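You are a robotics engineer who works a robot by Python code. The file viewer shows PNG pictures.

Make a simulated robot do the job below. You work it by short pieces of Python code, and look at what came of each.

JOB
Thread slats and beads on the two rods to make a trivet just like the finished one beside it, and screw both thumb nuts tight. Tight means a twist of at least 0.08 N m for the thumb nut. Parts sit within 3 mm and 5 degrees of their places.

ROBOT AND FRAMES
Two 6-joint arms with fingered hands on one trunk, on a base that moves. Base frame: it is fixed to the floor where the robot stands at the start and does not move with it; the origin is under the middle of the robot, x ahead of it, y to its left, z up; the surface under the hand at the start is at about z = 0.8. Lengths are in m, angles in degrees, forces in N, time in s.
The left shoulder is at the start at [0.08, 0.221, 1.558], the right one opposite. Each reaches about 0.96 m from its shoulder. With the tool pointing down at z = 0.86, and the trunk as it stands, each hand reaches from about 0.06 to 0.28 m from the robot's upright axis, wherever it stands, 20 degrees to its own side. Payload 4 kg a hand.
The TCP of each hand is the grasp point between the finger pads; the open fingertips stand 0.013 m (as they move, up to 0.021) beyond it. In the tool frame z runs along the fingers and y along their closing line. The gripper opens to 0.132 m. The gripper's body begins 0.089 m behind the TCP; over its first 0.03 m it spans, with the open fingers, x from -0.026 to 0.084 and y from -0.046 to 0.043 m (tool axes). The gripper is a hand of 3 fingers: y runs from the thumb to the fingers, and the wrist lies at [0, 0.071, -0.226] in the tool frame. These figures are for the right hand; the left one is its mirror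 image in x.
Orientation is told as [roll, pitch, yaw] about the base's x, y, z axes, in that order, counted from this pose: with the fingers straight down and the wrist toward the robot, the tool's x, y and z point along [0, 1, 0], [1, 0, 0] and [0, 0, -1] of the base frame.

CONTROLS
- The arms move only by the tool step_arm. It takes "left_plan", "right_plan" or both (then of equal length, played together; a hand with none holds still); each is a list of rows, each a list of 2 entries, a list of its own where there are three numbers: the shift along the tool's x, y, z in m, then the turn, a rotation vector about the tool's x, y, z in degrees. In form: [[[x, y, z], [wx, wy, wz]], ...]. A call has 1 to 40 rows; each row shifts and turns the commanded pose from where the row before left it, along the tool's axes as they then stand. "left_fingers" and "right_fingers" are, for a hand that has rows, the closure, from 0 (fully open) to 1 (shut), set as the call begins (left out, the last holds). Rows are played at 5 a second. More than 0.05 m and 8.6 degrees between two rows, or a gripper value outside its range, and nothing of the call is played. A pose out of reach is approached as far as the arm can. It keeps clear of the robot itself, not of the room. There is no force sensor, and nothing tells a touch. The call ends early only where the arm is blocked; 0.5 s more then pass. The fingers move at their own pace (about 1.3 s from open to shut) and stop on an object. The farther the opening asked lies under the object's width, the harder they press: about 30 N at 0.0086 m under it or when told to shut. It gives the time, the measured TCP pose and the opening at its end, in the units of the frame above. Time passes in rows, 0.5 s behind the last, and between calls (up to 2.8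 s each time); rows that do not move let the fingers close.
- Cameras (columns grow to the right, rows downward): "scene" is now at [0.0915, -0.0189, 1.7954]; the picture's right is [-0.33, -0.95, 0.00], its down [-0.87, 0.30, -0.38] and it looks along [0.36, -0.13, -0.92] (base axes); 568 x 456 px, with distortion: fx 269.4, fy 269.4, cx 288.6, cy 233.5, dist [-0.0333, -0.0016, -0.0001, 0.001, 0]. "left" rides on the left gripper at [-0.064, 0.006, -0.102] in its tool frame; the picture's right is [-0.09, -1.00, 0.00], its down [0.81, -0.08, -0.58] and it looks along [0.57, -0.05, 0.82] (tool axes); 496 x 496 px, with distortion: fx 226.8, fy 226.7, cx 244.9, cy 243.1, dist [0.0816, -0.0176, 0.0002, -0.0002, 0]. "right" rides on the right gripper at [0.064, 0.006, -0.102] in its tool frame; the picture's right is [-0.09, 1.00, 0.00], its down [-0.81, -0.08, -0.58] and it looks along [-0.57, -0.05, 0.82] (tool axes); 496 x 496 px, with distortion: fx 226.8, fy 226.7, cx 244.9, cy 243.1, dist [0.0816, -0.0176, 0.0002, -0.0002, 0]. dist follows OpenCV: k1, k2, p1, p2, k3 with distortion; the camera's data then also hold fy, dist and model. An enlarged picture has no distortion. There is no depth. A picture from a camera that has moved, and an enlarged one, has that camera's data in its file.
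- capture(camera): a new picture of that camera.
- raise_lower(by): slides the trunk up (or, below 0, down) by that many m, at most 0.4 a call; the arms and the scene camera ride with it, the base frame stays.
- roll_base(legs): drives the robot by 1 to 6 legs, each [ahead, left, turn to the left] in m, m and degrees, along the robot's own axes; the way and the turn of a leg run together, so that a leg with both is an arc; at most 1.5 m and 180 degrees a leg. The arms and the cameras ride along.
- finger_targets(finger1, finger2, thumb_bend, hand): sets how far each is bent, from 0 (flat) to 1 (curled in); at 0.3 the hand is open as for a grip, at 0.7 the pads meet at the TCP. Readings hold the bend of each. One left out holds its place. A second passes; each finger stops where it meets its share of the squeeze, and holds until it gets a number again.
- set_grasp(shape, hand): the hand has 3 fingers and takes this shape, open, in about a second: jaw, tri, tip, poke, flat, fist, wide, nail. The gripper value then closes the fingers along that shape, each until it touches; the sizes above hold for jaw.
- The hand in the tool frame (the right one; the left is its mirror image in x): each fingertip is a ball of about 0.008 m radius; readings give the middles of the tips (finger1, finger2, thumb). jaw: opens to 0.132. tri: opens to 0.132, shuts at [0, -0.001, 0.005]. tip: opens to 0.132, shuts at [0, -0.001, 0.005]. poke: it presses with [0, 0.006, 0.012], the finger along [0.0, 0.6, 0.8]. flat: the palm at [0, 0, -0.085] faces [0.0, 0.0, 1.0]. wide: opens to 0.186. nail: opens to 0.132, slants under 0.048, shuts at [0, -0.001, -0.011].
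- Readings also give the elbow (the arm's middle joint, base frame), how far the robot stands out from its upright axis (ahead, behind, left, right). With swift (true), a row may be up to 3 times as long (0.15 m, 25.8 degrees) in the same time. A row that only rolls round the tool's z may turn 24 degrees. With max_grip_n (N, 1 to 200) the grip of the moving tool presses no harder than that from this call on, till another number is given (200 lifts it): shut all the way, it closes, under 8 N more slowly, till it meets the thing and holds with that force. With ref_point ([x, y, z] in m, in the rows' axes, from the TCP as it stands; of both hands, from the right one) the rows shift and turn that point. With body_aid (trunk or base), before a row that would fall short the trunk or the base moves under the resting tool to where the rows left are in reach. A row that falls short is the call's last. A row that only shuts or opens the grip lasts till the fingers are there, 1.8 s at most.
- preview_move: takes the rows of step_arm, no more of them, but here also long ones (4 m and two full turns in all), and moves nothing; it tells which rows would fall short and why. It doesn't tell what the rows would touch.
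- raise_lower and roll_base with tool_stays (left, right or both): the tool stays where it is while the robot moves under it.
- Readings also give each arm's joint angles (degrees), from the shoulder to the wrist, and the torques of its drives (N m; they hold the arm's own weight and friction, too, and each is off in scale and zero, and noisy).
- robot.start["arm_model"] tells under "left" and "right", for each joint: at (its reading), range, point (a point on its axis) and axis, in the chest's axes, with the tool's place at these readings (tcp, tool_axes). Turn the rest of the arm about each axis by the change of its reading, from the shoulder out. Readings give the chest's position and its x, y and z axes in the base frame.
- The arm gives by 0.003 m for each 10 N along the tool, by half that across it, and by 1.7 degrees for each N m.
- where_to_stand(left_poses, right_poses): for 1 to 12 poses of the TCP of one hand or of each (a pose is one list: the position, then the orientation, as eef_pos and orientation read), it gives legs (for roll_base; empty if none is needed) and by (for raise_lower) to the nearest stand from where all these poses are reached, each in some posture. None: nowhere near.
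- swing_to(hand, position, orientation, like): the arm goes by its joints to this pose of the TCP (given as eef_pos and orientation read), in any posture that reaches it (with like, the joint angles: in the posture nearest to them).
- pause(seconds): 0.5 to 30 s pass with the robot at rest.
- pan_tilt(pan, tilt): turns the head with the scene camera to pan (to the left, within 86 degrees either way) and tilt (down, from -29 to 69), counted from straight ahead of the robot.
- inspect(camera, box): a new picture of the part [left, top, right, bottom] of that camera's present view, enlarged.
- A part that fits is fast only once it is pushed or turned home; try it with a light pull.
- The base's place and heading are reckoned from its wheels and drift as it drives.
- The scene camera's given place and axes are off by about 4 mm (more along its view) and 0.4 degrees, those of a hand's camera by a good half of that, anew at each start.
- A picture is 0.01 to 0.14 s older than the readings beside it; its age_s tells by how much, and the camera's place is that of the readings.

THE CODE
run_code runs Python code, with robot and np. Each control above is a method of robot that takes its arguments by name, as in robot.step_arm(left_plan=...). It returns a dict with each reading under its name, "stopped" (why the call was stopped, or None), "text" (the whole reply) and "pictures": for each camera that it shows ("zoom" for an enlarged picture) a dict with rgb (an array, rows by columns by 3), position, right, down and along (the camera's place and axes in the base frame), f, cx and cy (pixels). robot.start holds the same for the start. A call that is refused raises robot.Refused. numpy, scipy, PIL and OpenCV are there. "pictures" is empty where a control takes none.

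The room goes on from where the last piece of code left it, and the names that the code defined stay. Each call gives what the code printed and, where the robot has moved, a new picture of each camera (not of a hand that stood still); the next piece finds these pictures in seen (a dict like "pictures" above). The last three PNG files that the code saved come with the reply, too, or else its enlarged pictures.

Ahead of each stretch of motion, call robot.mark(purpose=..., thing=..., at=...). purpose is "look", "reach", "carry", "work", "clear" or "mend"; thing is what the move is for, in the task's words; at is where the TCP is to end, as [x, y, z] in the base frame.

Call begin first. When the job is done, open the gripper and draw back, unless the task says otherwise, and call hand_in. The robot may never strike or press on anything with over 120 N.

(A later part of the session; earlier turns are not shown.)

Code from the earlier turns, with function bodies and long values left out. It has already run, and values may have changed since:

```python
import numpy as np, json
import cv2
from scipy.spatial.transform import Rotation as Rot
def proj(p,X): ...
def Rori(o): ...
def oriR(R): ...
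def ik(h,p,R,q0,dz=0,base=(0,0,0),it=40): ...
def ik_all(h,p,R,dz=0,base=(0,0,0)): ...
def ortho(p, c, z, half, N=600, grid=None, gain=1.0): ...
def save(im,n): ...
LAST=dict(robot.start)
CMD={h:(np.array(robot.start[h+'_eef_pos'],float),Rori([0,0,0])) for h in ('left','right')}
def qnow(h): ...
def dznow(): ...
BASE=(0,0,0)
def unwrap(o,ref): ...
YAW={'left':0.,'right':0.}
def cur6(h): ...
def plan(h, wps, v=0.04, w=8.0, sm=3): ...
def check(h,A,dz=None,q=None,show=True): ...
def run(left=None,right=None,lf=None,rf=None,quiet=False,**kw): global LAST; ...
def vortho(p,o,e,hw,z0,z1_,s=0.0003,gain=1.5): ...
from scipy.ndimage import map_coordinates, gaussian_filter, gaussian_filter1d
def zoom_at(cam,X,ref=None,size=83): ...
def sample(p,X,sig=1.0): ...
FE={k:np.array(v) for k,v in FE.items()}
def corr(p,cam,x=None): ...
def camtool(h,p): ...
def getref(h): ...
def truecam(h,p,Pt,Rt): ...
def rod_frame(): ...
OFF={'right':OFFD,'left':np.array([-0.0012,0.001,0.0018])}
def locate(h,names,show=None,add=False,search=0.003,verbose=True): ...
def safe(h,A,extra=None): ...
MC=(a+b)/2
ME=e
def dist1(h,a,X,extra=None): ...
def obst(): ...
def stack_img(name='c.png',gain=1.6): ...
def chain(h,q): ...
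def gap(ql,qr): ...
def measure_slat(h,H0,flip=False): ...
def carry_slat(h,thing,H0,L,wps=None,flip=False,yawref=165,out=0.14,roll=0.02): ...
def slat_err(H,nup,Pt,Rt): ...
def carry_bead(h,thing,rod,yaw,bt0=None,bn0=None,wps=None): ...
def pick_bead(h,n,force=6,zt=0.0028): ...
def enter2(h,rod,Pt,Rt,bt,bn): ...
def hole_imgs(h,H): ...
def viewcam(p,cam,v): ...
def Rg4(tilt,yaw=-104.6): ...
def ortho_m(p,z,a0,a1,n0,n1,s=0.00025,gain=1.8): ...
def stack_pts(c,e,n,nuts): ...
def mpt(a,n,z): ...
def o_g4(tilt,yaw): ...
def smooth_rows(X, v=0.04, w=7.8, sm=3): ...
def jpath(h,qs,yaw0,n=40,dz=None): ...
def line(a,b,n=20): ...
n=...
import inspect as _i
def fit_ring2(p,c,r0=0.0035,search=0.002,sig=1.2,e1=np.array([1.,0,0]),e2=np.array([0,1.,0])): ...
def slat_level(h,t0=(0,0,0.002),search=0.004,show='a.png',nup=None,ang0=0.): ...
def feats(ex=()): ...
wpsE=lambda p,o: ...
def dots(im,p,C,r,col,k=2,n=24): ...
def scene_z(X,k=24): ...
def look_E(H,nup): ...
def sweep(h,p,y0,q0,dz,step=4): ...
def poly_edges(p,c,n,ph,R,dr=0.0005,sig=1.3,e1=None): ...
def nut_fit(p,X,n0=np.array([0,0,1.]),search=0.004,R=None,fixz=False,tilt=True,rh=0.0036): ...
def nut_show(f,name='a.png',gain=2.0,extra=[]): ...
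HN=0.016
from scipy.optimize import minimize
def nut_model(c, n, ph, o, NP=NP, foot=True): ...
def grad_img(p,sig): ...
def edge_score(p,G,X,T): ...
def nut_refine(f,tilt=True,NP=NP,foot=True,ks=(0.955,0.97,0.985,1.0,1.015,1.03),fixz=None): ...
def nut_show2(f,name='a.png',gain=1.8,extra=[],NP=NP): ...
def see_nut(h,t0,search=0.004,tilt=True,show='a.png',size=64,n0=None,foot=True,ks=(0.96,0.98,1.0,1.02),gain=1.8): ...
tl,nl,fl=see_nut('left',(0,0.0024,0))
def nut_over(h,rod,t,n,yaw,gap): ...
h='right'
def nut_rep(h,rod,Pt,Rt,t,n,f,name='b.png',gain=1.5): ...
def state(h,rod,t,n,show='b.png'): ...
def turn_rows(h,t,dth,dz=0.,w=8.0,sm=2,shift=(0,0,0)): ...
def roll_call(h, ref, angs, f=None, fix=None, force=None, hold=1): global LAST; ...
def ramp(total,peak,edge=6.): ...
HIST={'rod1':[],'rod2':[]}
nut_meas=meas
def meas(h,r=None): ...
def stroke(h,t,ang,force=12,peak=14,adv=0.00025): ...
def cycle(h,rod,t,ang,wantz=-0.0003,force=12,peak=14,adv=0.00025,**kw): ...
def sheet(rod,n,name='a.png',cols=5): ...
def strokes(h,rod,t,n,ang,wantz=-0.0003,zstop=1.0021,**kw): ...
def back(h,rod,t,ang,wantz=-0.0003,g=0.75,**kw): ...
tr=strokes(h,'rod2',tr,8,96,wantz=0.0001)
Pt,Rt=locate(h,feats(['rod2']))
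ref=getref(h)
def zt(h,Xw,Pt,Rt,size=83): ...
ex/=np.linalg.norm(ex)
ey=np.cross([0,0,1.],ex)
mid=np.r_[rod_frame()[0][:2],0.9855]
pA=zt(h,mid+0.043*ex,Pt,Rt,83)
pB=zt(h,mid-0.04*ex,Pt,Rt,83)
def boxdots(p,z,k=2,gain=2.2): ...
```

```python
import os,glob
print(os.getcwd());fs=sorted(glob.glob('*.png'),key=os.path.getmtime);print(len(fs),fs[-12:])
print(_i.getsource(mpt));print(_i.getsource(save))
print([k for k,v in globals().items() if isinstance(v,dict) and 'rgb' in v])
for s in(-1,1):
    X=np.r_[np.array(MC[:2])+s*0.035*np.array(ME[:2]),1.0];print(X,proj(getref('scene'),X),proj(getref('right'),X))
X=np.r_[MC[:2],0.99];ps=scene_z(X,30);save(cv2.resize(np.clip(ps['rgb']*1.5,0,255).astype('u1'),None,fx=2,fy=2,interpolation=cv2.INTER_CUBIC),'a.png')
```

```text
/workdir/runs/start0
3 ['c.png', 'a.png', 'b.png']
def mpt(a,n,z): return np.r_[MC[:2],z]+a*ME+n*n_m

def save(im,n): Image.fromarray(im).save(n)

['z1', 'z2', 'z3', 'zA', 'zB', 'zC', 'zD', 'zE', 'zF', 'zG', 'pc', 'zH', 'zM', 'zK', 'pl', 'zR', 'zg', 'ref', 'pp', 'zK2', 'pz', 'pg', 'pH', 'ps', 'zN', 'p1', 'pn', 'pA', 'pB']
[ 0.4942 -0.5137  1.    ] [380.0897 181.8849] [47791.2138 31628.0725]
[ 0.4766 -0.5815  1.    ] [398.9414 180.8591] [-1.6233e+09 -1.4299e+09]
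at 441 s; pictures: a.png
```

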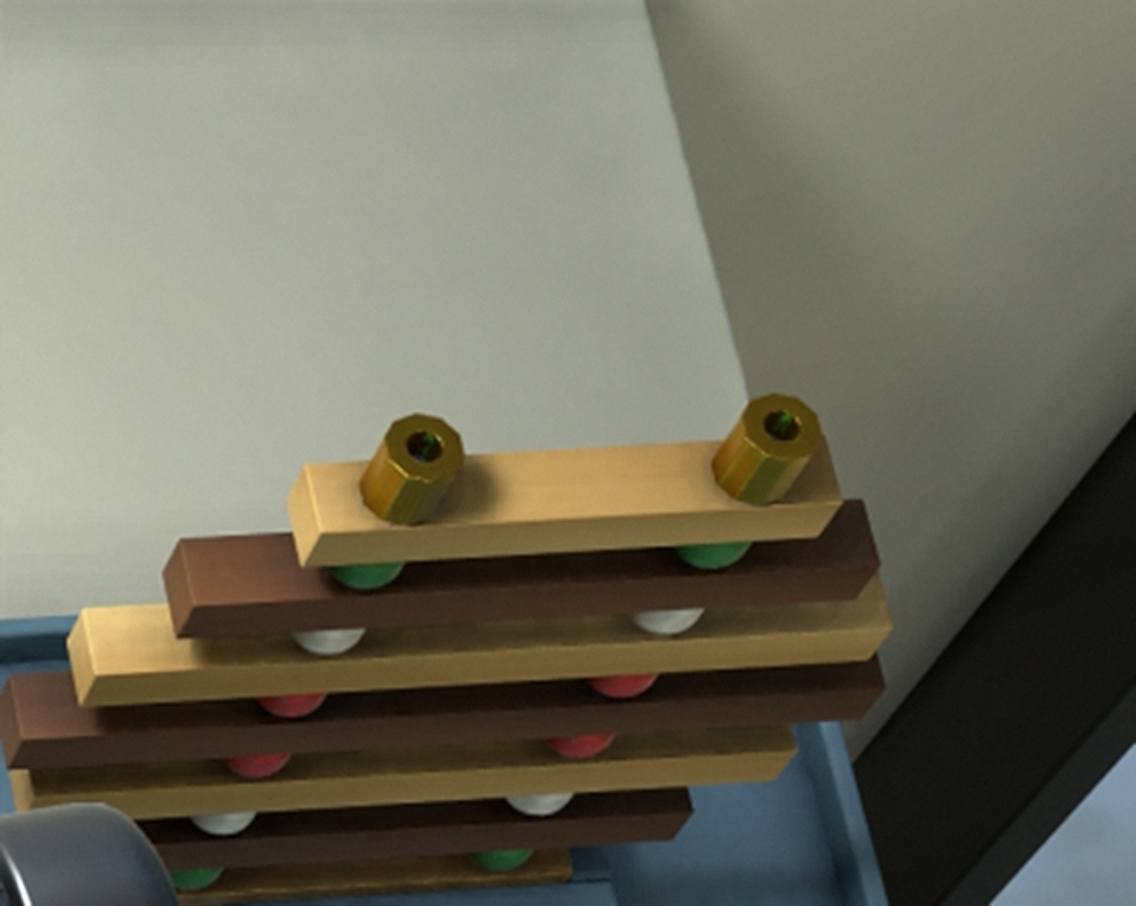

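```python
ps=scene_z(np.r_[MC[:2],0.99],20)
MEv=np.r_[ME[:2],0];MNv=np.cross([0,0,1.],MEv);G=grad_img(ps,1.2)
def box_model(c,ex_,ey_):
    X=[];T=[]
    for z in(0,-0.0125):
        s=np.linspace(-.05,.05,60)[:,None];X.append(c+s*ex_-0.008*ey_+[0,0,z]);T.append(np.repeat(ex_[None],60,0))
        s=np.linspace(-.007,.007,14)[:,None];X.append(c-0.052*ex_+s*ey_+[0,0,z]);T.append(np.repeat(ey_[None],14,0))
    s=np.linspace(-.02,.02,30)[:,None];X.append(c+s*ex_+0.008*ey_);T.append(np.repeat(ex_[None],30,0))
    s=np.linspace(-.007,.002,10)[:,None];X.append(c+0.052*ex_+s*ey_);T.append(np.repeat(ey_[None],10,0))
    return np.vstack(X),np.vstack(T)
def mb(x):
    Q=Rot.from_rotvec([0,0,x[2]*0.01]).as_matrix();return np.r_[MC[:2]+x[:2]*0.001,0.9855],Q@MEv,Q@MNv
best=min((minimize(lambda x:-edge_score(ps,G,*box_model(*mb(x))).mean(),[a,b,0],method='Nelder-Mead',options=dict(initial_simplex=np.vstack([[a,b,0],np.array([a,b,0])+0.5*np.eye(3)]))) for a in(-2,-1,0,1,2) for b in(-2,0,2)),key=lambda s:s.fun)
cM,exM,eyM=mb(best.x);print(best.x,best.fun,MNv)
im=cv2.resize(np.clip(ps['rgb']*1.6,0,255).astype('u1'),None,fx=2,fy=2,interpolation=cv2.INTER_CUBIC)
def put(im,p,Xs,col):
    for X in Xs:u=(proj(p,X)+.5)*2;cv2.circle(im,(int(u[0]),int(u[1])),1,col,-1)
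put(im,ps,box_model(cM,exM,eyM)[0],(255,0,255))
for s in(-1,1):
    sc=[(edge_score(ps,G,*nut_model(cM+s*0.035*exM+[0,0,zz],np.array([0,0,1.]),ph,ps['position'])[:2]).mean(),zz,ph) for zz in np.arange(0.014,0.023,0.0001) for ph in np.radians(np.arange(0,36,4))]
    sco,zz,ph=max(sc);print('model nut top above slat mm %.1f'%(zz*1000),sco)
    put(im,ps,nut_model(cM+s*0.035*exM+[0,0,zz],np.array([0,0,1.]),ph,ps['position'])[0][::2],(0,255,255))
save(im,'a.png')
```

```text
[ 0.2048 -1.0618  0.1902] -2.341991505998701 [ 0.9678 -0.2516  0.    ]
model nut top above slat mm 16.6 2.321302926309858
model nut top above slat mm 16.5 2.1410397302527593
at 441 s; pictures: a.png
```

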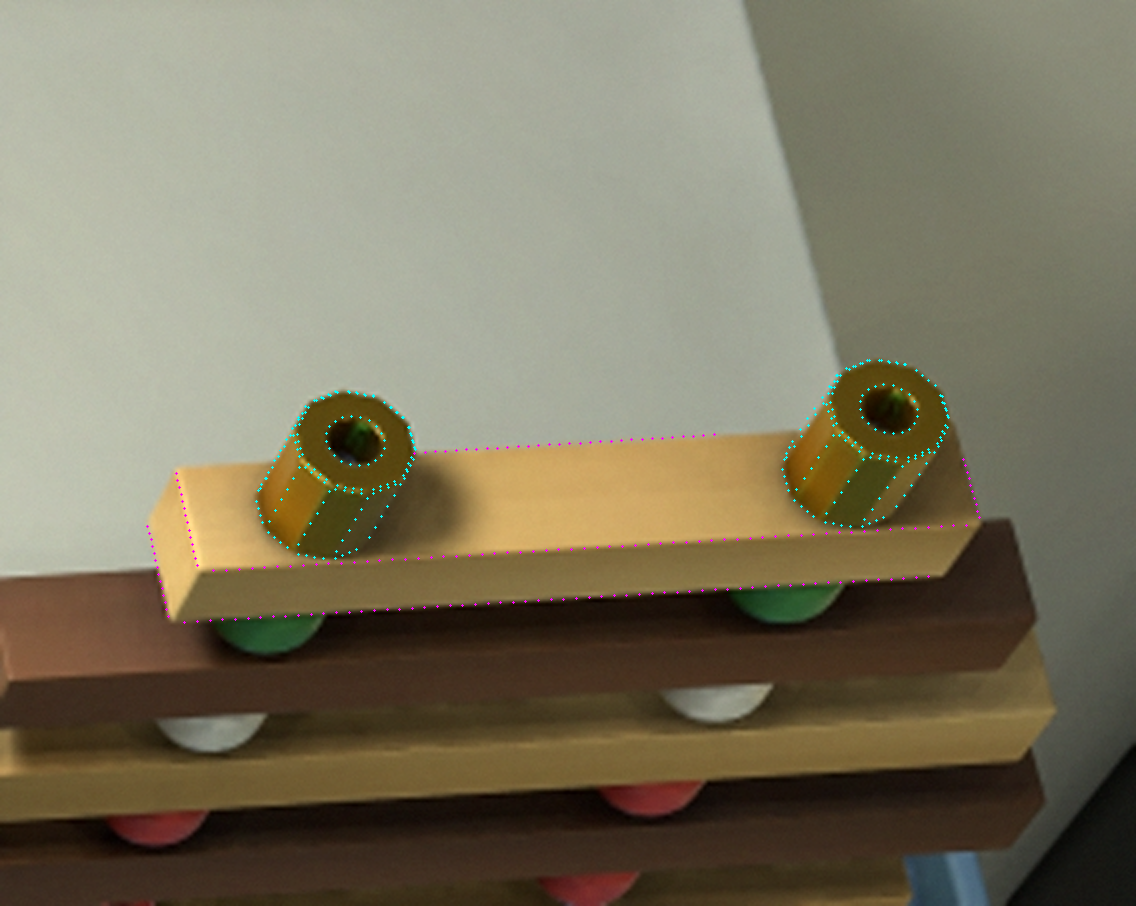

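```python
def tq(h,n=1):return np.array(LAST[h+'_joint torques'])
print(tq(h))
def notch(f):
    # angle of the little step in the bore's rim (world), from the roughness of the rim
    p=f['p'];n=f['n'];e1=np.cross([0,1.,0],n);e1/=np.linalg.norm(e1);e2=np.cross(n,e1)
    th=np.radians(np.arange(0,360,2));U=np.cos(th)[:,None]*e1+np.sin(th)[:,None]*e2;rr=np.linspace(0.0031,0.0038,8)
    I=np.sqrt(sample(p,f['c']+rr[None,:,None]*U[:,None,:],0.8).sum(-1))
    d=np.abs(gaussian_filter1d(I,1.2,axis=0,mode='wrap')-gaussian_filter1d(I,6,axis=0,mode='wrap')).sum(1);d=gaussian_filter1d(d,2,mode='wrap')
    return np.degrees(th[d.argmax()])
_nm=nut_meas
def nut_meas(h,rod,t0,show='b.png',ex=()):
    Pt,Rt=locate(h,feats([rod]+list(ex)),verbose=False)
    ref=getref(h);P,R=camtool(h,ref);X=P+R@np.array(t0)
    f=nut_fit(corr(zoom_at(h,X,ref,size=64),h),X,search=0.003,tilt=False);f=nut_refine(f,ks=(0.96,0.98,1.0,1.02));f['P']=P;f['Rt']=R
    t=R.T@(f['c']-P);n=R.T@f['n'];W=Pt+Rt@t;oc=Pt+Rt@R.T@(ref['position']-P);d=W-oc
    k=((FE[rod]-oc)[:2]@d[:2])/(d[:2]@d[:2]);ph=(np.degrees(f['ph'])+Rot.from_matrix(Rt@R.T).as_rotvec(degrees=True)[2])%36;nt=notch(f)
    print('   nut in tool',(t*1000).round(2),'top z %.4f (ray %.4f)'%(W[2],oc[2]+k*d[2]),'off rod',((W-FE[rod])[:2]*1000).round(2),'lean',np.degrees((Rt@n)[:2]).round(1),'phase %.1f notch %.0f'%(ph,nt),'score %.2f'%f['score'])
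    HIST[rod].append(dict(z=W[2],zr=oc[2]+k*d[2],ph=ph,nt=nt,t=t,img=f['p']['rgb'],yaw=YAW[h],f=f))
    if show:nut_show2(f,show,1.3)
    return t,W
tr,W=nut_meas(h,'rod2',tr,show=None)
roll_call(h,tr,[4,6,6,6,4],f=1.0,force=25);print(tq(h),LAST[h+'_fingertips'])
t2,W=nut_meas(h,'rod2',tr);Pt,Rt=locate(h,feats(['rod2']))
```

```text
[ 0.04  2.28  0.06  9.3  -0.07  0.31  0.05]
   nut in tool [-1.11  2.87 -1.05] top z 1.0044 (ray 1.0046) off rod [0.18 0.04] lean [ 0.6 -0.1] phase 7.1 notch 206 score 2.55
right t 443.8 pos [ 0.3793 -0.2888  1.0036] ori [-0.2, -0.2, 134.1] err mm [-1.6  0.8  2.6] deg [ 0.28 -0.    0.1 ] w 0.0039 bend [0.72, 0.67, 0.69] dz 0.029
[ 0.23  4.   -0.26  7.87 -0.68  0.16 -0.06] [[0.0118, 0.0039, 0.0036], [-0.0121, 0.0128, 0.0057], [-0.0001, -0.0079, 0.0015]]
   nut in tool [-1.07  5.98 -1.77] top z 1.0046 (ray 1.0063) off rod [-1.39  3.09] lean [1.3 0.1] phase 8.7 notch 186 score 1.76
  rod1 seen minus map mm [ 6.59 -2.15] r 6.166 res 0.05 n 15
true-cmd mm [-2.2   1.47  1.83] deg [0.26 0.03 0.08] W [ 0.1 -0.3  0.7] cost 0.8 used ['b1', 'b2'] bad ['rod1']
at 444 s; pictures: scene, right, b.png
```

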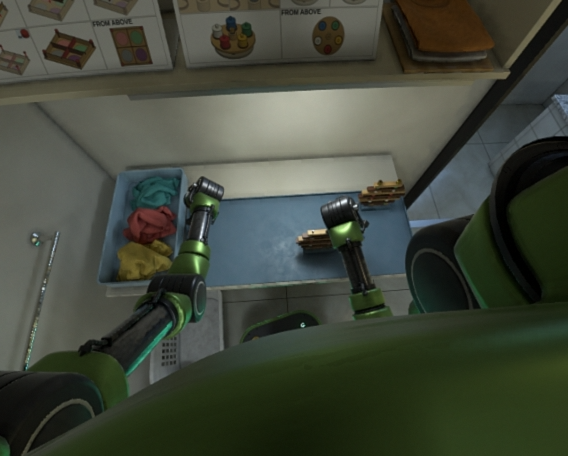

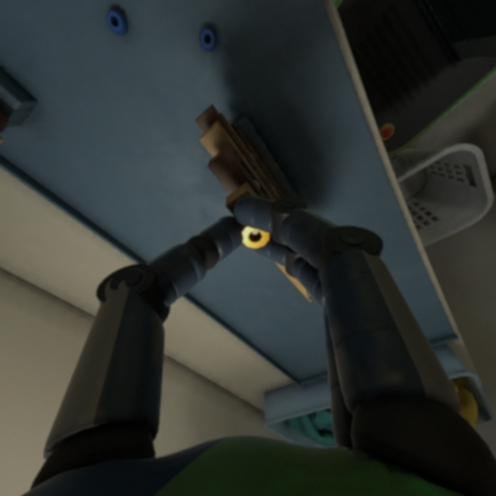

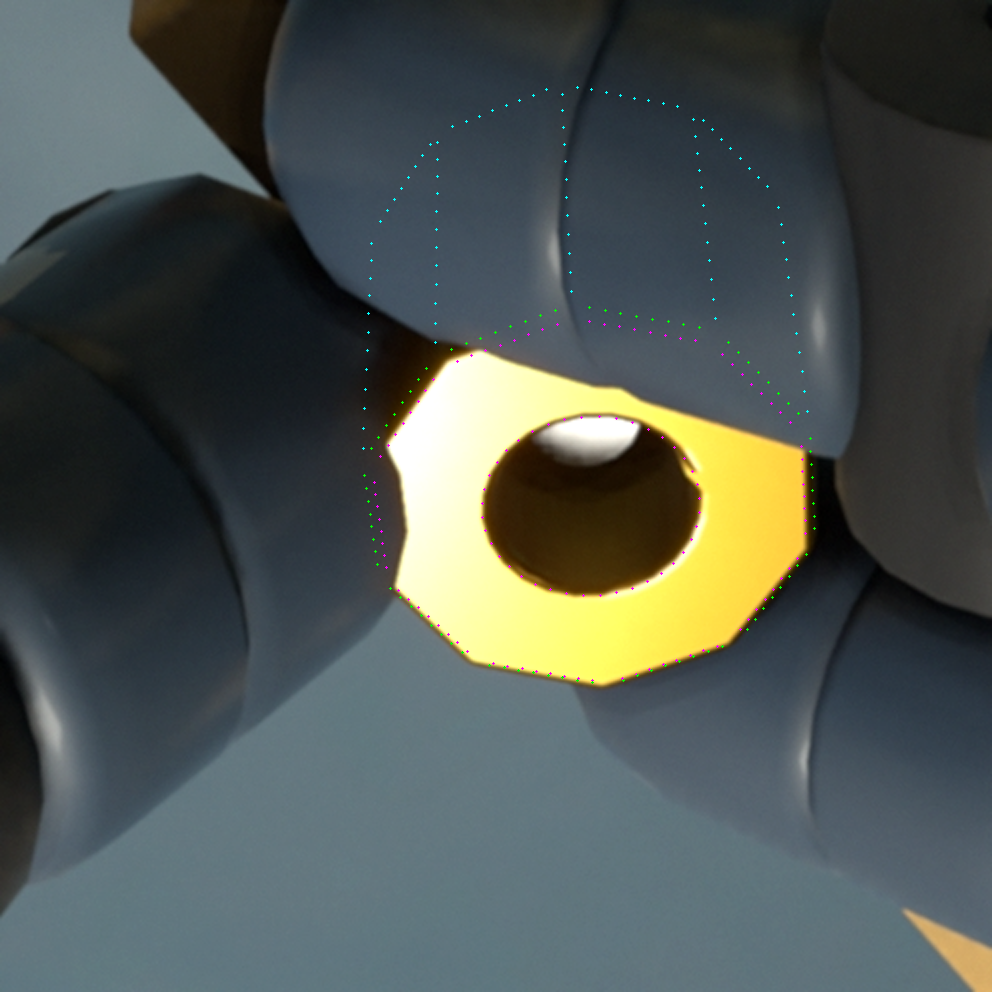

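```python
stack_img('a.png')
ps=scene_z(FE['rod1']-[0,0,0.02],30);im=cv2.resize(ps['rgb'],None,fx=2,fy=2,interpolation=cv2.INTER_CUBIC)
dots(im,ps,FE['rod1'],0.002,(255,0,255));dots(im,ps,np.r_[FE['rod1'][:2],0.9855],0.0037,(0,255,255));save(im,'b.png')
```

```text
at 444 s; pictures: a.png, b.png
```

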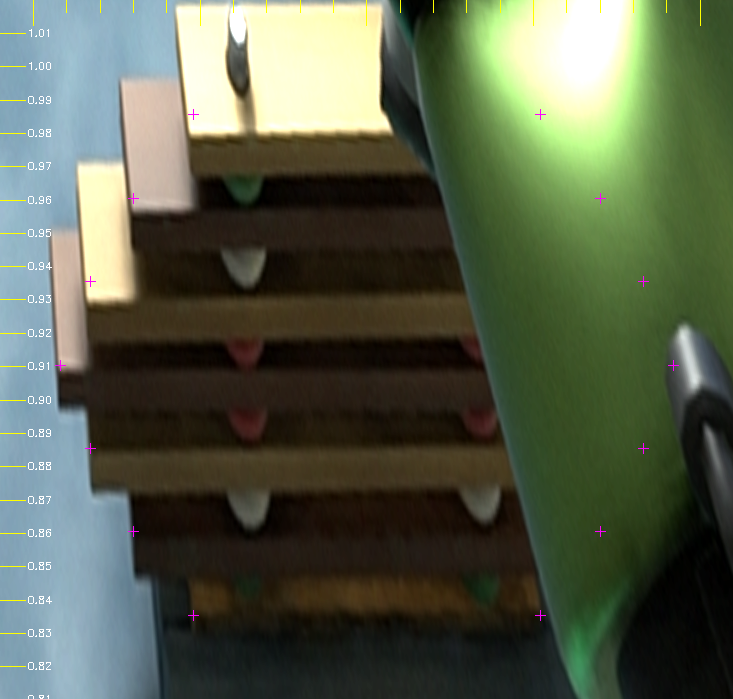

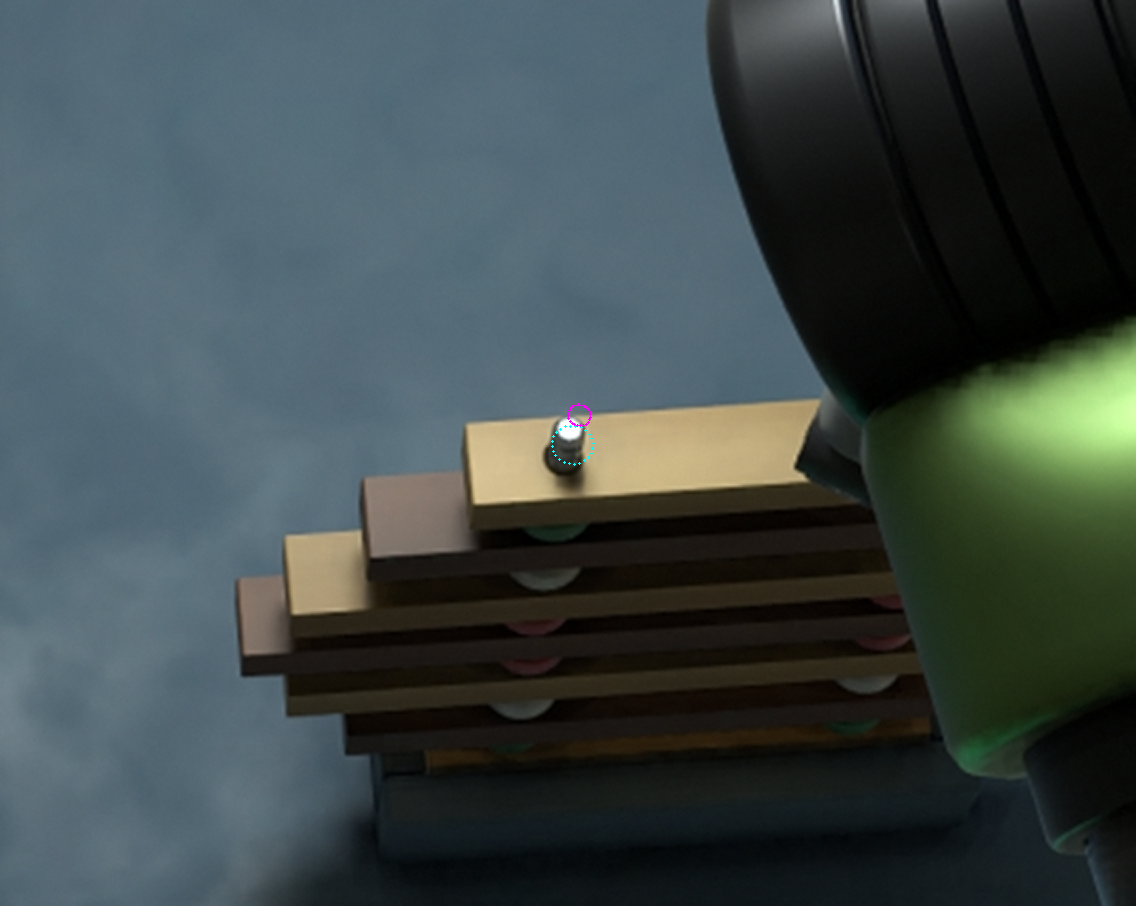

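```python
r=run(right=np.array([cur6(h)]),rf=0.84)
t2,W=nut_meas(h,'rod2',tr)
ps=scene_z(FE['rod1']-[0,0,0.02],30);im=cv2.resize(ps['rgb'],None,fx=2,fy=2,interpolation=cv2.INTER_CUBIC)
dots(im,ps,FE['rod1'],0.002,(255,0,255));dots(im,ps,np.r_[FE['rod1'][:2],0.9855],0.0037,(0,255,255));save(im,'a.png')
```

```text
right t 445.4 pos [ 0.3779 -0.2891  1.0053] ori [-0.1, -0.1, 134.0] err mm [-3.   0.5  4.3] deg [ 0.14 -0.   -0.  ] w 0.0224 bend [0.63, 0.63, 0.63] dz 0.029
   nut in tool [-0.47  2.71 -0.16] top z 1.0043 (ray 1.0046) off rod [ 0.25 -0.03] lean [ 0.3 -0. ] phase 7.5 notch 180 score 2.90
at 445 s; pictures: scene, right, b.png, a.png
```

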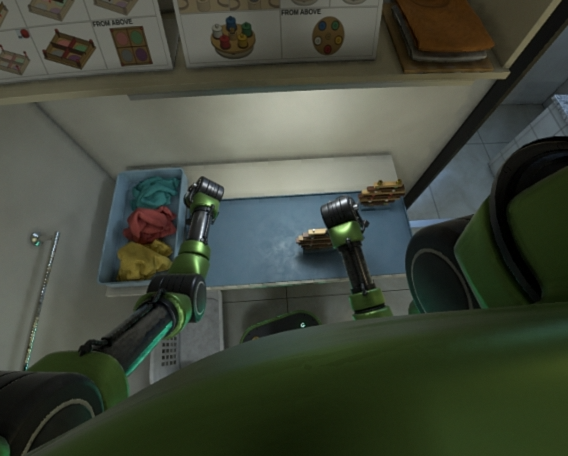

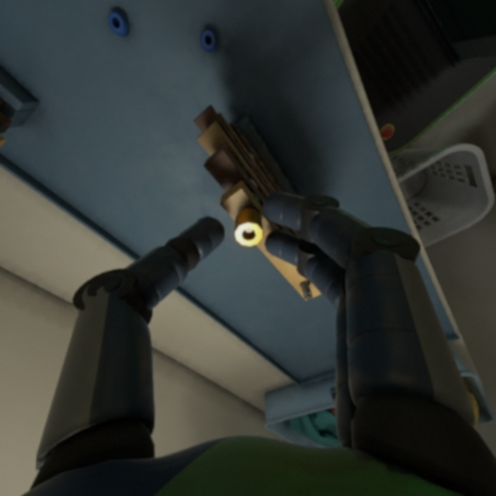

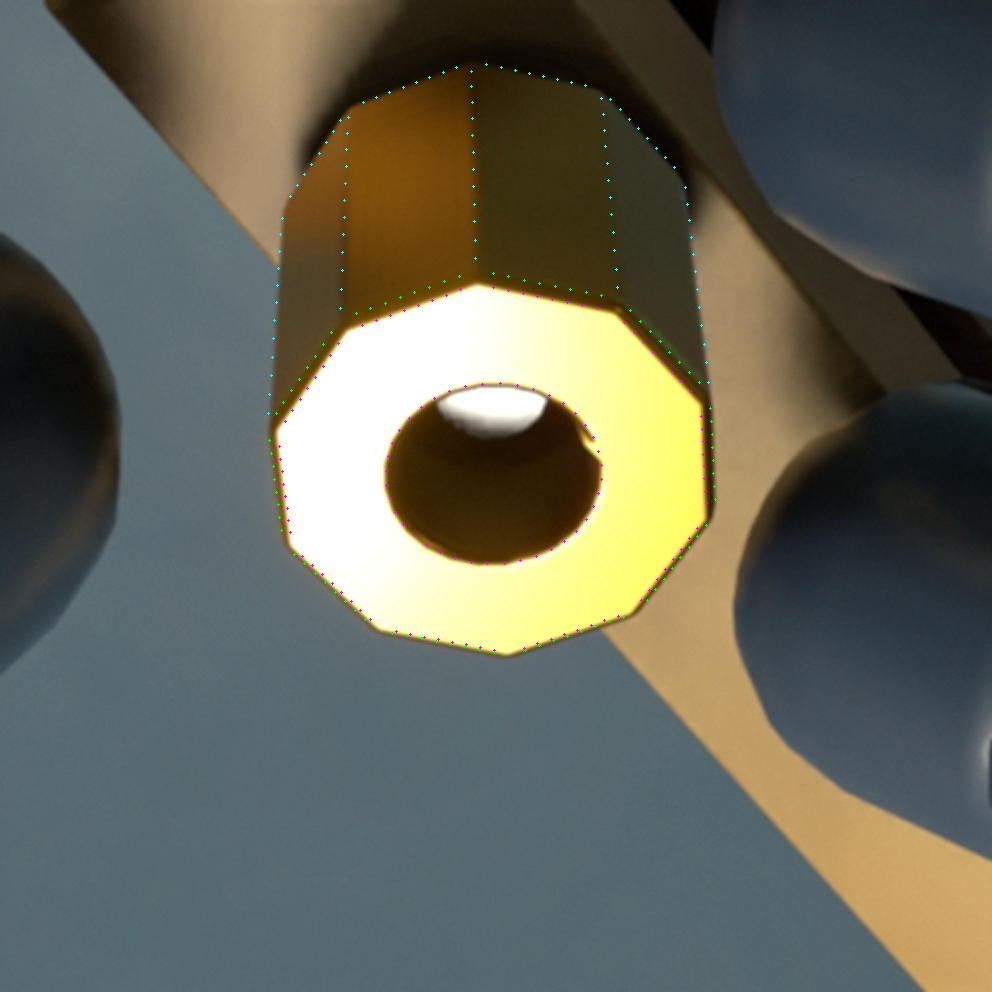

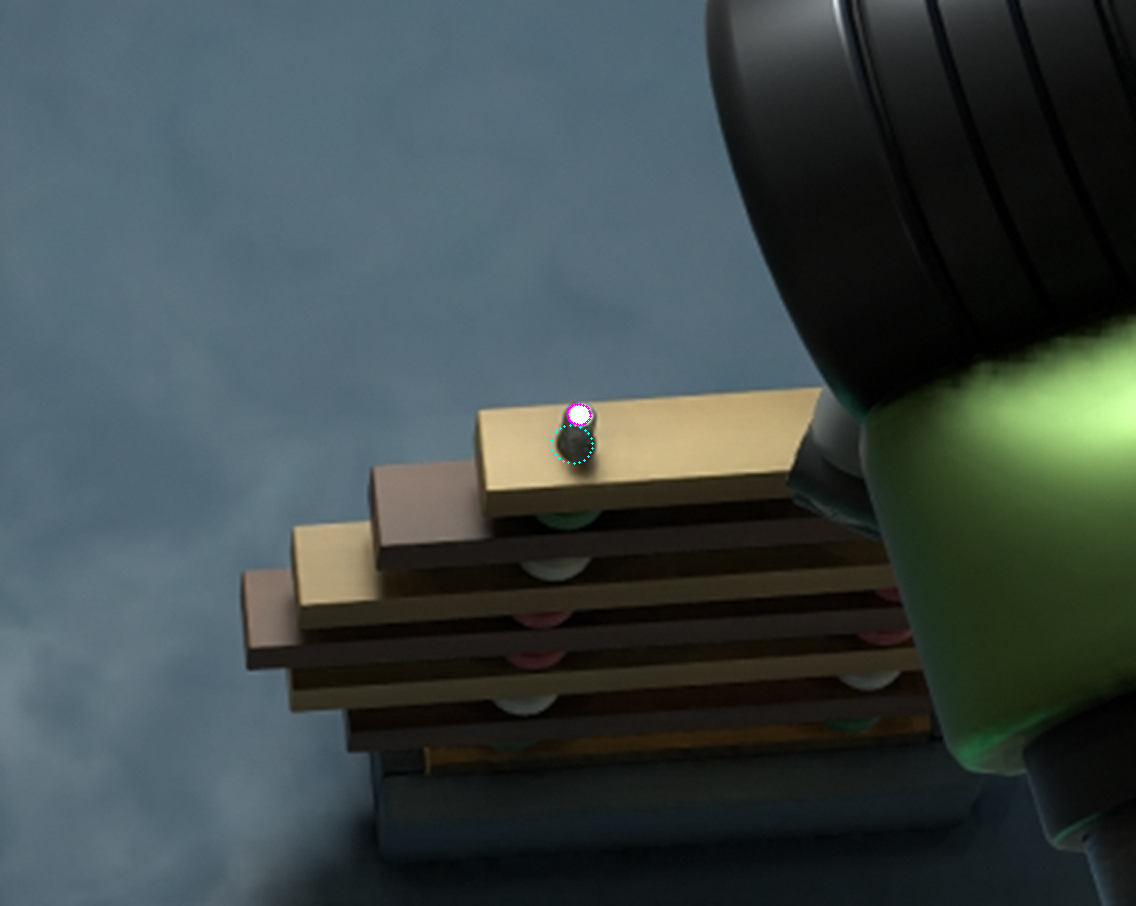

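```python
pm=corr(zoom_at('scene',np.r_[MC[:2],0.92],getref('scene')),'scene');Gm=grad_img(pm,1.0)
o_=np.r_[cM[:2],0]-0.008*eyM
zs=np.arange(0.82,1.0,0.00005);s=np.r_[np.linspace(-0.022,0.022,45)][:,None]
prof=np.array([sample(pm,o_+s*exM+[0,0,z],0.6).mean(0) for z in zs])
g=np.linalg.norm(gaussian_filter1d(prof,6,axis=0,order=1),axis=1)
from scipy.signal import find_peaks
pk,_=find_peaks(g,prominence=0.08);print(np.c_[zs[pk],g[pk]].round(4))
im=vortho(pm,o_,exM,0.11,0.81,1.02,s=0.00025,gain=1.8);save(im,'a.png')
```

```text
[[0.8282 0.5043]
 [0.8325 0.2725]
 [0.8356 0.1985]
 [0.8465 0.1573]
 [0.8596 0.3668]
 [0.8714 1.418 ]
 [0.885  0.7478]
 [0.8968 0.165 ]
 [0.91   0.386 ]
 [0.9219 1.4561]
 [0.9325 0.1388]
 [0.9355 0.8321]
 [0.9607 0.4398]
 [0.9727 1.8619]
 [0.9854 1.2335]
 [0.9979 0.1141]]
at 445 s; pictures: a.png
```

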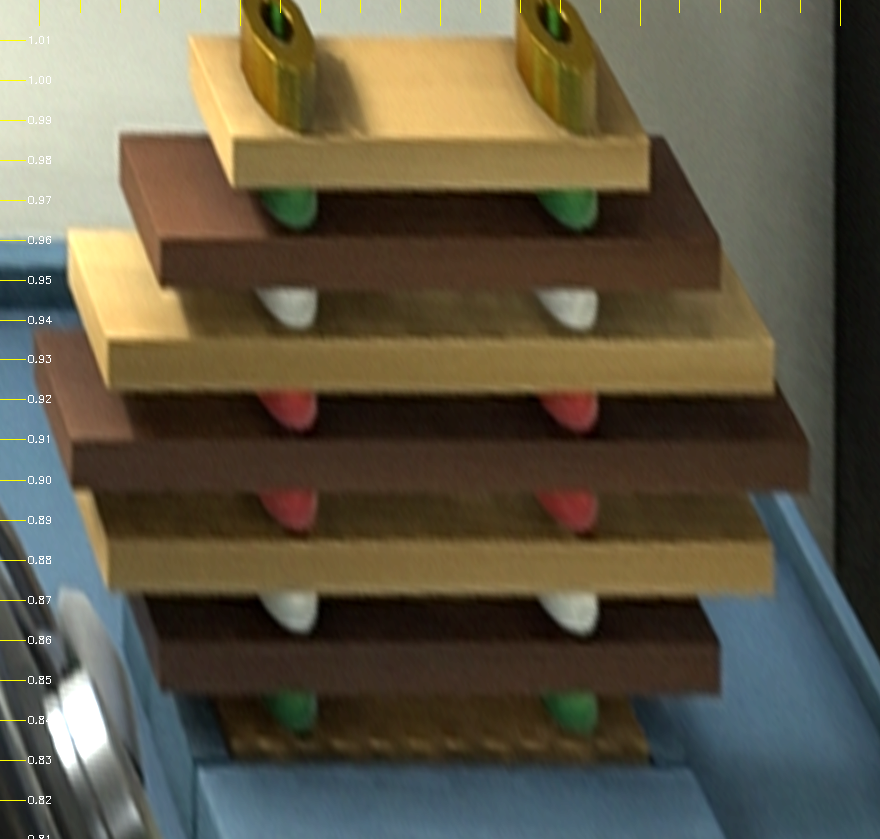

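```python
T=[]
for s in(-1,1):
    X=cM+s*0.035*exM+[0,0,0.0165];ref=getref('scene');u,v=proj(ref,X)
    I=[corr(robot.inspect(camera='scene',box=[int(u-8),int(v-6),int(u+8),int(v+7)])['pictures']['zoom'],'scene') for i in range(4)]
    p=dict(I[0]);p['rgb']=np.mean([x['rgb'] for x in I],0).astype('u1')
    T.append(ortho(p,X,X[2],0.009,600,0.001,3.0));d=X-p['position'];print(X,d[:2]/d[2])
save(np.hstack(T),'a.png')
for k in('zN','zK','zK2','zM'):
    p=globals()[k];print(k,p['position'],p['f'],proj(p,cM+[0,0,0.0165]-0.035*exM),p['rgb'].shape)
```

```text
[ 0.4943 -0.5148  1.002 ] [-0.4916  0.5978]
[ 0.4768 -0.5826  1.002 ] [-0.4704  0.6801]
zN [ 0.5841 -0.6381  1.0701] 1371.8 [-489.9525  317.6722] (496, 496, 3)
zK [ 0.0902 -0.0209  1.7967] 918.0 [1003.6337   62.4685] (453, 568, 3)
zK2 [ 0.089  -0.0241  1.737 ] 1587.7 [1271.4397   99.6785] (453, 568, 3)
zM [ 0.0901 -0.0209  1.7967] 1669.5 [240.4059 140.3477] (453, 568, 3)
at 445 s; pictures: a.png
```

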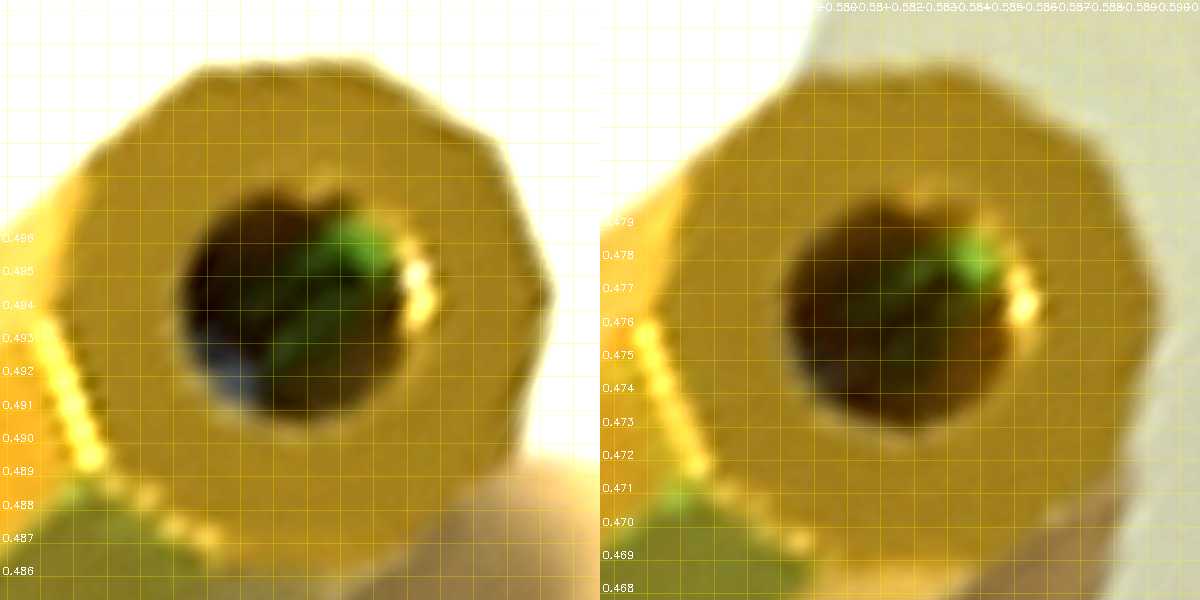

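```python
hl='left';pL=np.r_[FE['rod1'][:2],1.007];q,e=ik(hl,pL,Rori([0,0,-195]),[-45,5,70,-25,-65,20.],dznow(),BASE);print(q,e,qnow(hl))
sols=ik_all(hl,pL,Rori([0,0,-195]),dznow(),BASE);print(sols)
q=[s for s in sols if s[4]<0][0];rows={}
for s in(1,-1):
    qq=q.copy()
    for y in np.arange(-195,-195+s*340,s*10):
        Rr=Rori([0,0,y]);qq,e=ik(hl,pL-Rr@[0,0.003,0],Rr,qq,dznow(),BASE);rows[y]=(qq.round(),round(e,4))
        if e>0.02:break
for y in sorted(rows):print(y,rows[y])
```

```text
[ -59.6986   16.5109   78.7594  -29.3183  -67.3893 -130.6385] 2.205718180265333e-07 [-17.9  21.5  55.7 -40.6 -66.6 -98.1]
[array([ -59.6987,   16.5109,   78.7593,  -29.3184,  -67.3893, -130.6385]), array([-59.6995,  16.5065,  78.7627, 150.6896,  67.3792,  49.3519])]
-235 (array([ -54.,   14.,   82.,    1.,  -56., -172.]), np.float64(0.0338))
-225 (array([ -56.,   14.,   82.,   -8.,  -57., -167.]), np.float64(0.0))
-215 (array([ -57.,   15.,   81.,  -16.,  -59., -154.]), np.float64(0.0))
-205 (array([ -58.,   16.,   80.,  -23.,  -63., -142.]), np.float64(0.0))
-195 (array([ -59.,   17.,   78.,  -29.,  -67., -131.]), np.float64(0.0))
-185 (array([ -60.,   18.,   76.,  -34.,  -72., -121.]), np.float64(0.0))
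-175 (array([ -61.,   20.,   74.,  -37.,  -78., -111.]), np.float64(0.0))
-165 (array([ -61.,   22.,   71.,  -39.,  -83., -102.]), np.float64(0.0))
-155 (array([-62.,  24.,  67., -40., -89., -94.]), np.float64(0.0))
-145 (array([-62.,  26.,  64., -40., -94., -85.]), np.float64(0.0))
-135 (array([ -61.,   29.,   60.,  -39., -100.,  -77.]), np.float64(0.0))
-125 (array([ -61.,   31.,   56.,  -37., -104.,  -68.]), np.float64(0.0))
-115 (array([ -60.,   33.,   53.,  -34., -108.,  -59.]), np.float64(0.0))
-105 (array([ -60.,   35.,   49.,  -30., -112.,  -50.]), np.float64(0.0))
-95 (array([ -59.,   37.,   45.,  -25., -115.,  -40.]), np.float64(0.0))
-85 (array([ -58.,   39.,   42.,  -19., -115.,  -31.]), np.float64(0.0098))
-75 (array([ -57.,   41.,   40.,  -13., -115.,  -21.]), np.float64(0.0176))
-65 (array([ -56.,   41.,   38.,   -7., -115.,  -11.]), np.float64(0.0222))
at 445 s; pictures: none, as the robot has not moved
```

```python
QL=[rows[y][0] for y in sorted(rows) if -226<y<-94]
for pp_,yw in(((0.30,-0.45,1.04),120),((0.30,-0.50,1.04),120),((0.32,-0.50,1.04),130),((0.27,-0.47,1.04),120),((0.30,-0.55,1.04),120),((0.33,-0.47,1.04),134),((0.30,-0.50,1.0),100)):
    a=np.r_[pp_,0,0,yw];q,e=ik('right',a[:3],Rori(a[3:]),qnow('right'),dznow(),BASE)
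    print(pp_,yw,q.round(),round(e,4),'gap %.3f'%min(gap(ql,q) for ql in QL),{n:round(1000*dist1('right',a,X)) for n,X in obst().items()})
tl,nl,fl=see_nut('left',tl,search=0.002,n0=nl)
```

```text
(0.3, -0.45, 1.04) 120 [  42.  -20.  124.  -12.  -65. -161.] 0.0 gap 0.028 {'rod1': 201, 'rod2': 140, 'model': 152, 'stack': 127, 'basket': 703}
(0.3, -0.5, 1.04) 120 [  50.  -14.  119.   -7.  -65. -169.] 0.0 gap 0.053 {'rod1': 244, 'rod2': 178, 'model': 138, 'stack': 163, 'basket': 750}
(0.32, -0.5, 1.04) 130 [  49.  -12.  117.   -1.  -65. -172.] 0.0271 gap 0.050 {'rod1': 243, 'rod2': 176, 'model': 116, 'stack': 161, 'basket': 751}
(0.27, -0.47, 1.04) 120 [  51.  -21.  124.   -7.  -64. -170.] 0.0 gap 0.057 {'rod1': 234, 'rod2': 173, 'model': 174, 'stack': 157, 'basket': 729}
(0.3, -0.55, 1.04) 120 [  55.   -8.  113.   -3.  -66. -172.] 0.012 gap 0.069 {'rod1': 288, 'rod2': 221, 'model': 136, 'stack': 201, 'basket': 797}
(0.33, -0.47, 1.04) 134 [  45.  -15.  119.   -1.  -65. -172.] 0.0249 gap 0.035 {'rod1': 215, 'rod2': 150, 'model': 114, 'stack': 136, 'basket': 723}
(0.3, -0.5, 1.0) 100 [  45.  -13.  112.  -24.  -66. -142.] 0.0 gap 0.036 {'rod1': 229, 'rod2': 160, 'model': 146, 'stack': 134, 'basket': 736}
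left nut top in tool mm [-0.77  3.35 -0.92] n [-0.009  0.049 -0.999] world [0.5966 0.1193 0.9136] [-0.034 -0.03   0.999] phase 1.3 flat minus yaw 4.4 alts [(2.215, 0.9136), (2.215, 0.9136), (2.212, 0.9137), (2.173, 0.9137)]
at 445 s; pictures: a.png
```

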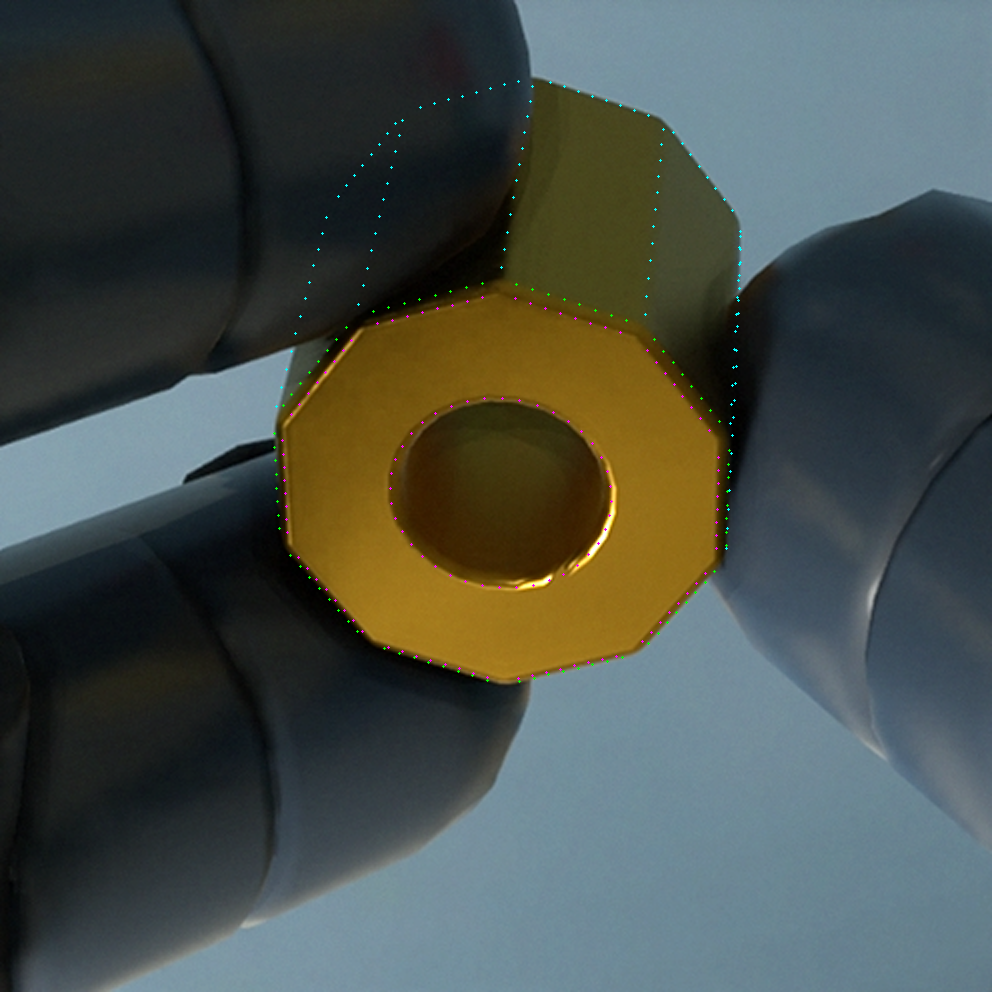

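```python
_obst2=obst
NUTS=['rod2']
def obst():
    O=_obst2()
    for n in NUTS:O['nut on '+n]=np.array([[FE[n][0]+0.008*np.cos(a),FE[n][1]+0.008*np.sin(a),z] for a in np.linspace(0,6.28,12) for z in(0.99,1.0046)])
    return O
c=cur6('right')
A=plan('right',[([c[0],c[1],1.03],None,0.012),([c[0]-0.01,c[1]-0.03,1.048],[0,0,130],0.03),([0.29,-0.53,1.05],105,0.045)])
Pd,Rd=nut_over('left','rod1',tl,nl,-104,0.024);o=unwrap(oriR(Rd),-104);p=Pd-OFF['left']-0.0*Rd[:,1];cl=cur6('left');print(p,o)
p=p+0.007*Rd[:,1]*1
B=plan('left',[(cl[:3]+[-0.02,-0.03,0.04],None,0.03),([0.47,-0.09,1.04],[0,0,-112],0.04),(p+[0.008,0.012,0.006],o,0.035),(p,o,0.012)])
print(len(A),len(B));safe('right',A);safe('left',B,[((-0.008,0.008),(-0.006,0.012),(0,0.017))])
n=max(len(A),len(B));pad=lambda A,n:np.vstack([A]+[A[-1:]]*(n-len(A)))
QR,_=check('right',pad(A,n),show=False);QL2,_=check('left',pad(B,n),show=False);print([round(gap(a,b),3) for a,b in zip(QL2,QR)],min(gap(ql,QR[-1]) for ql in QL))
```

```text
[ 0.3959 -0.2151  1.035 ] [  -0.4976   -2.7847 -103.9879]
11 15
right n 11 maxerr 0.0000 qmin [   4.  -20.  117.  -28.  -73. -156.] qmax [  51.  -10.  125.  -16.  -68. -134.] end [  51.  -10.  117.  -16.  -70. -156.]
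 clearance rod1 [34, 35, 36, 37, 48, 73, 105, 138, 174, 213, 246, 263]
 clearance rod2 [-3, -3, -3, 4, 16, 27, 48, 82, 114, 149, 180, 196]
 clearance stack [1, 3, 10, 21, 33, 43, 52, 77, 111, 142, 170, 184]
 clearance nut on rod2 [0, 0, 0, 1, 14, 24, 41, 75, 107, 142, 174, 190]
left n 15 maxerr 0.0101 qmin [ -59.   17.   56.  -41. -115.  -99.] qmax [-19.  34.  76. -28. -67. -52.] end [ -59.   34.   56.  -28. -115.  -52.]
 clearance rod1 [292, 287, 277, 261, 239, 203, 167, 134, 103, 77, 58, 32, 25, 20, 17, 16]
 clearance rod2 [355, 350, 338, 319, 298, 270, 235, 201, 169, 137, 107, 81, 62, 46, 38, 36]
 clearance stack [273, 265, 249, 227, 200, 171, 145, 120, 98, 79, 56, 43, 39, 36, 34, 33]
 clearance nut on rod2 [349, 343, 331, 313, 291, 265, 230, 195, 162, 131, 101, 74, 56, 39, 31, 29]
Traceback (most recent call last):
  File "code165", line 12, in <module>
    print(len(A),len(B));safe('right',A);safe('left',B,[((-0.008,0.008),(-0.006,0.012),(0,0.017))])
                                         ~~~~^^^^^^^^^^^^^^^^^^^^^^^^^^^^^^^^^^^^^^^^^^^^^^^^^^^^^^
  File "code46", line 12, in safe
    Q,E=check(h,A);clear(h,A,extra);arm_clear(h,Q);assert E.max()<0.002,'out of reach'
                                                          ^^^^^^^^^^^^^
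AssertionError: out of reach
at 445 s; pictures: none, as the robot has not moved
```

```python
Pd,Rd=nut_over('left','rod1',tl,nl,-116,0.024);o=unwrap(oriR(Rd),-116);p=Pd-OFF['left']+0.007*Rd[:,1]
B=plan('left',[(cl[:3]+[-0.02,-0.03,0.04],None,0.03),([0.47,-0.09,1.035],[0,0,-122],0.04),(p+[0.008,0.012,0.005],o,0.035),(p,o,0.012)])
safe('left',B,[((-0.008,0.008),(-0.006,0.012),(0,0.017))])
n=max(len(A),len(B));pad=lambda A,n:np.vstack([A]+[A[-1:]]*(n-len(A)))
QR,_=check('right',pad(A,n),show=False);QL2,_=check('left',pad(B,n),show=False);G_=[round(gap(a,b),3) for a,b in zip(QL2,QR)];print(G_,min(gap(ql,QR[-1]) for ql in QL))
assert min(G_)>0.04
robot.mark(purpose='carry',thing='thumb nut for the left rod',at=[0.3943,-0.2185,1.008])
run(left=B,right=A);h='left'
Pt,Rt=locate(h,feats(['rod2']),show='a.png',add=True)
tl,nl,fl=see_nut('left',tl,search=0.002,n0=nl,show='b.png')
print('bottom minus tip',(Pt+Rt@(tl-HN*nl)-FE['rod1'])*1000,'lean',np.degrees((Rt@nl)[:2]))
```

```text
left n 15 maxerr 0.0000 qmin [ -60.   17.   56.  -41. -112.  -99.] qmax [-19.  32.  78. -32. -67. -63.] end [ -60.   32.   60.  -32. -112.  -63.]
 clearance rod1 [292, 287, 277, 261, 238, 202, 167, 133, 103, 76, 56, 31, 24, 19, 17, 16]
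 clearance rod2 [355, 350, 338, 319, 296, 268, 233, 198, 166, 135, 106, 79, 60, 44, 37, 35]
 clearance stack [273, 265, 249, 226, 199, 170, 144, 119, 96, 76, 54, 40, 37, 36, 34, 33]
 clearance nut on rod2 [349, 343, 331, 312, 289, 263, 228, 193, 160, 129, 99, 72, 55, 38, 30, 28]
[np.float64(0.239), np.float64(0.228), np.float64(0.21), np.float64(0.193), np.float64(0.185), np.float64(0.181), np.float64(0.18), np.float64(0.177), np.float64(0.17), np.float64(0.15), np.float64(0.133), np.float64(0.107), np.float64(0.085), np.float64(0.075), np.float64(0.072)] 0.058277959460910744
left t 449.0 pos [ 0.3933 -0.2209  1.0355] ori [-0.5, -2.6, -115.9] err mm [-0.1  0.9  0.1] deg [ 0.17 -0.08  0.09] w 0.0073 bend [0.68, 0.69, 0.68] dz 0.029
right t 449.0 pos [ 0.2874 -0.5311  1.0516] ori [-0.2, -0.2, 104.9] err mm [-2.6 -1.1  1.6] deg [ 0.24 -0.14 -0.1 ] w 0.0222 bend [0.64, 0.64, 0.63] dz 0.029
  rod1 seen minus map mm [-0.09 -0.37] r 2.006 res 0.01 n 72
true-cmd mm [-0.33  0.61  0.55] deg [-0.03  0.    0.09] W [-0.4  1.5 -0. ] cost 1.8 used ['b1', 'b2', 'rod1'] bad []
left nut top in tool mm [-0.48  4.3  -1.06] n [ 0.006  0.096 -0.995] world [ 0.3912 -0.2263  1.0372] [-0.008 -0.049  0.999] phase 14.1 flat minus yaw 3.9 alts [(2.613, 1.0372), (2.612, 1.0372), (2.421, 1.0372), (2.229, 1.0353)]
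bottom minus tip [-3.4238 -5.4769 22.0933] lean [-0.4312 -2.8027]
at 449 s; pictures: scene, right, left, a.png, b.png
```

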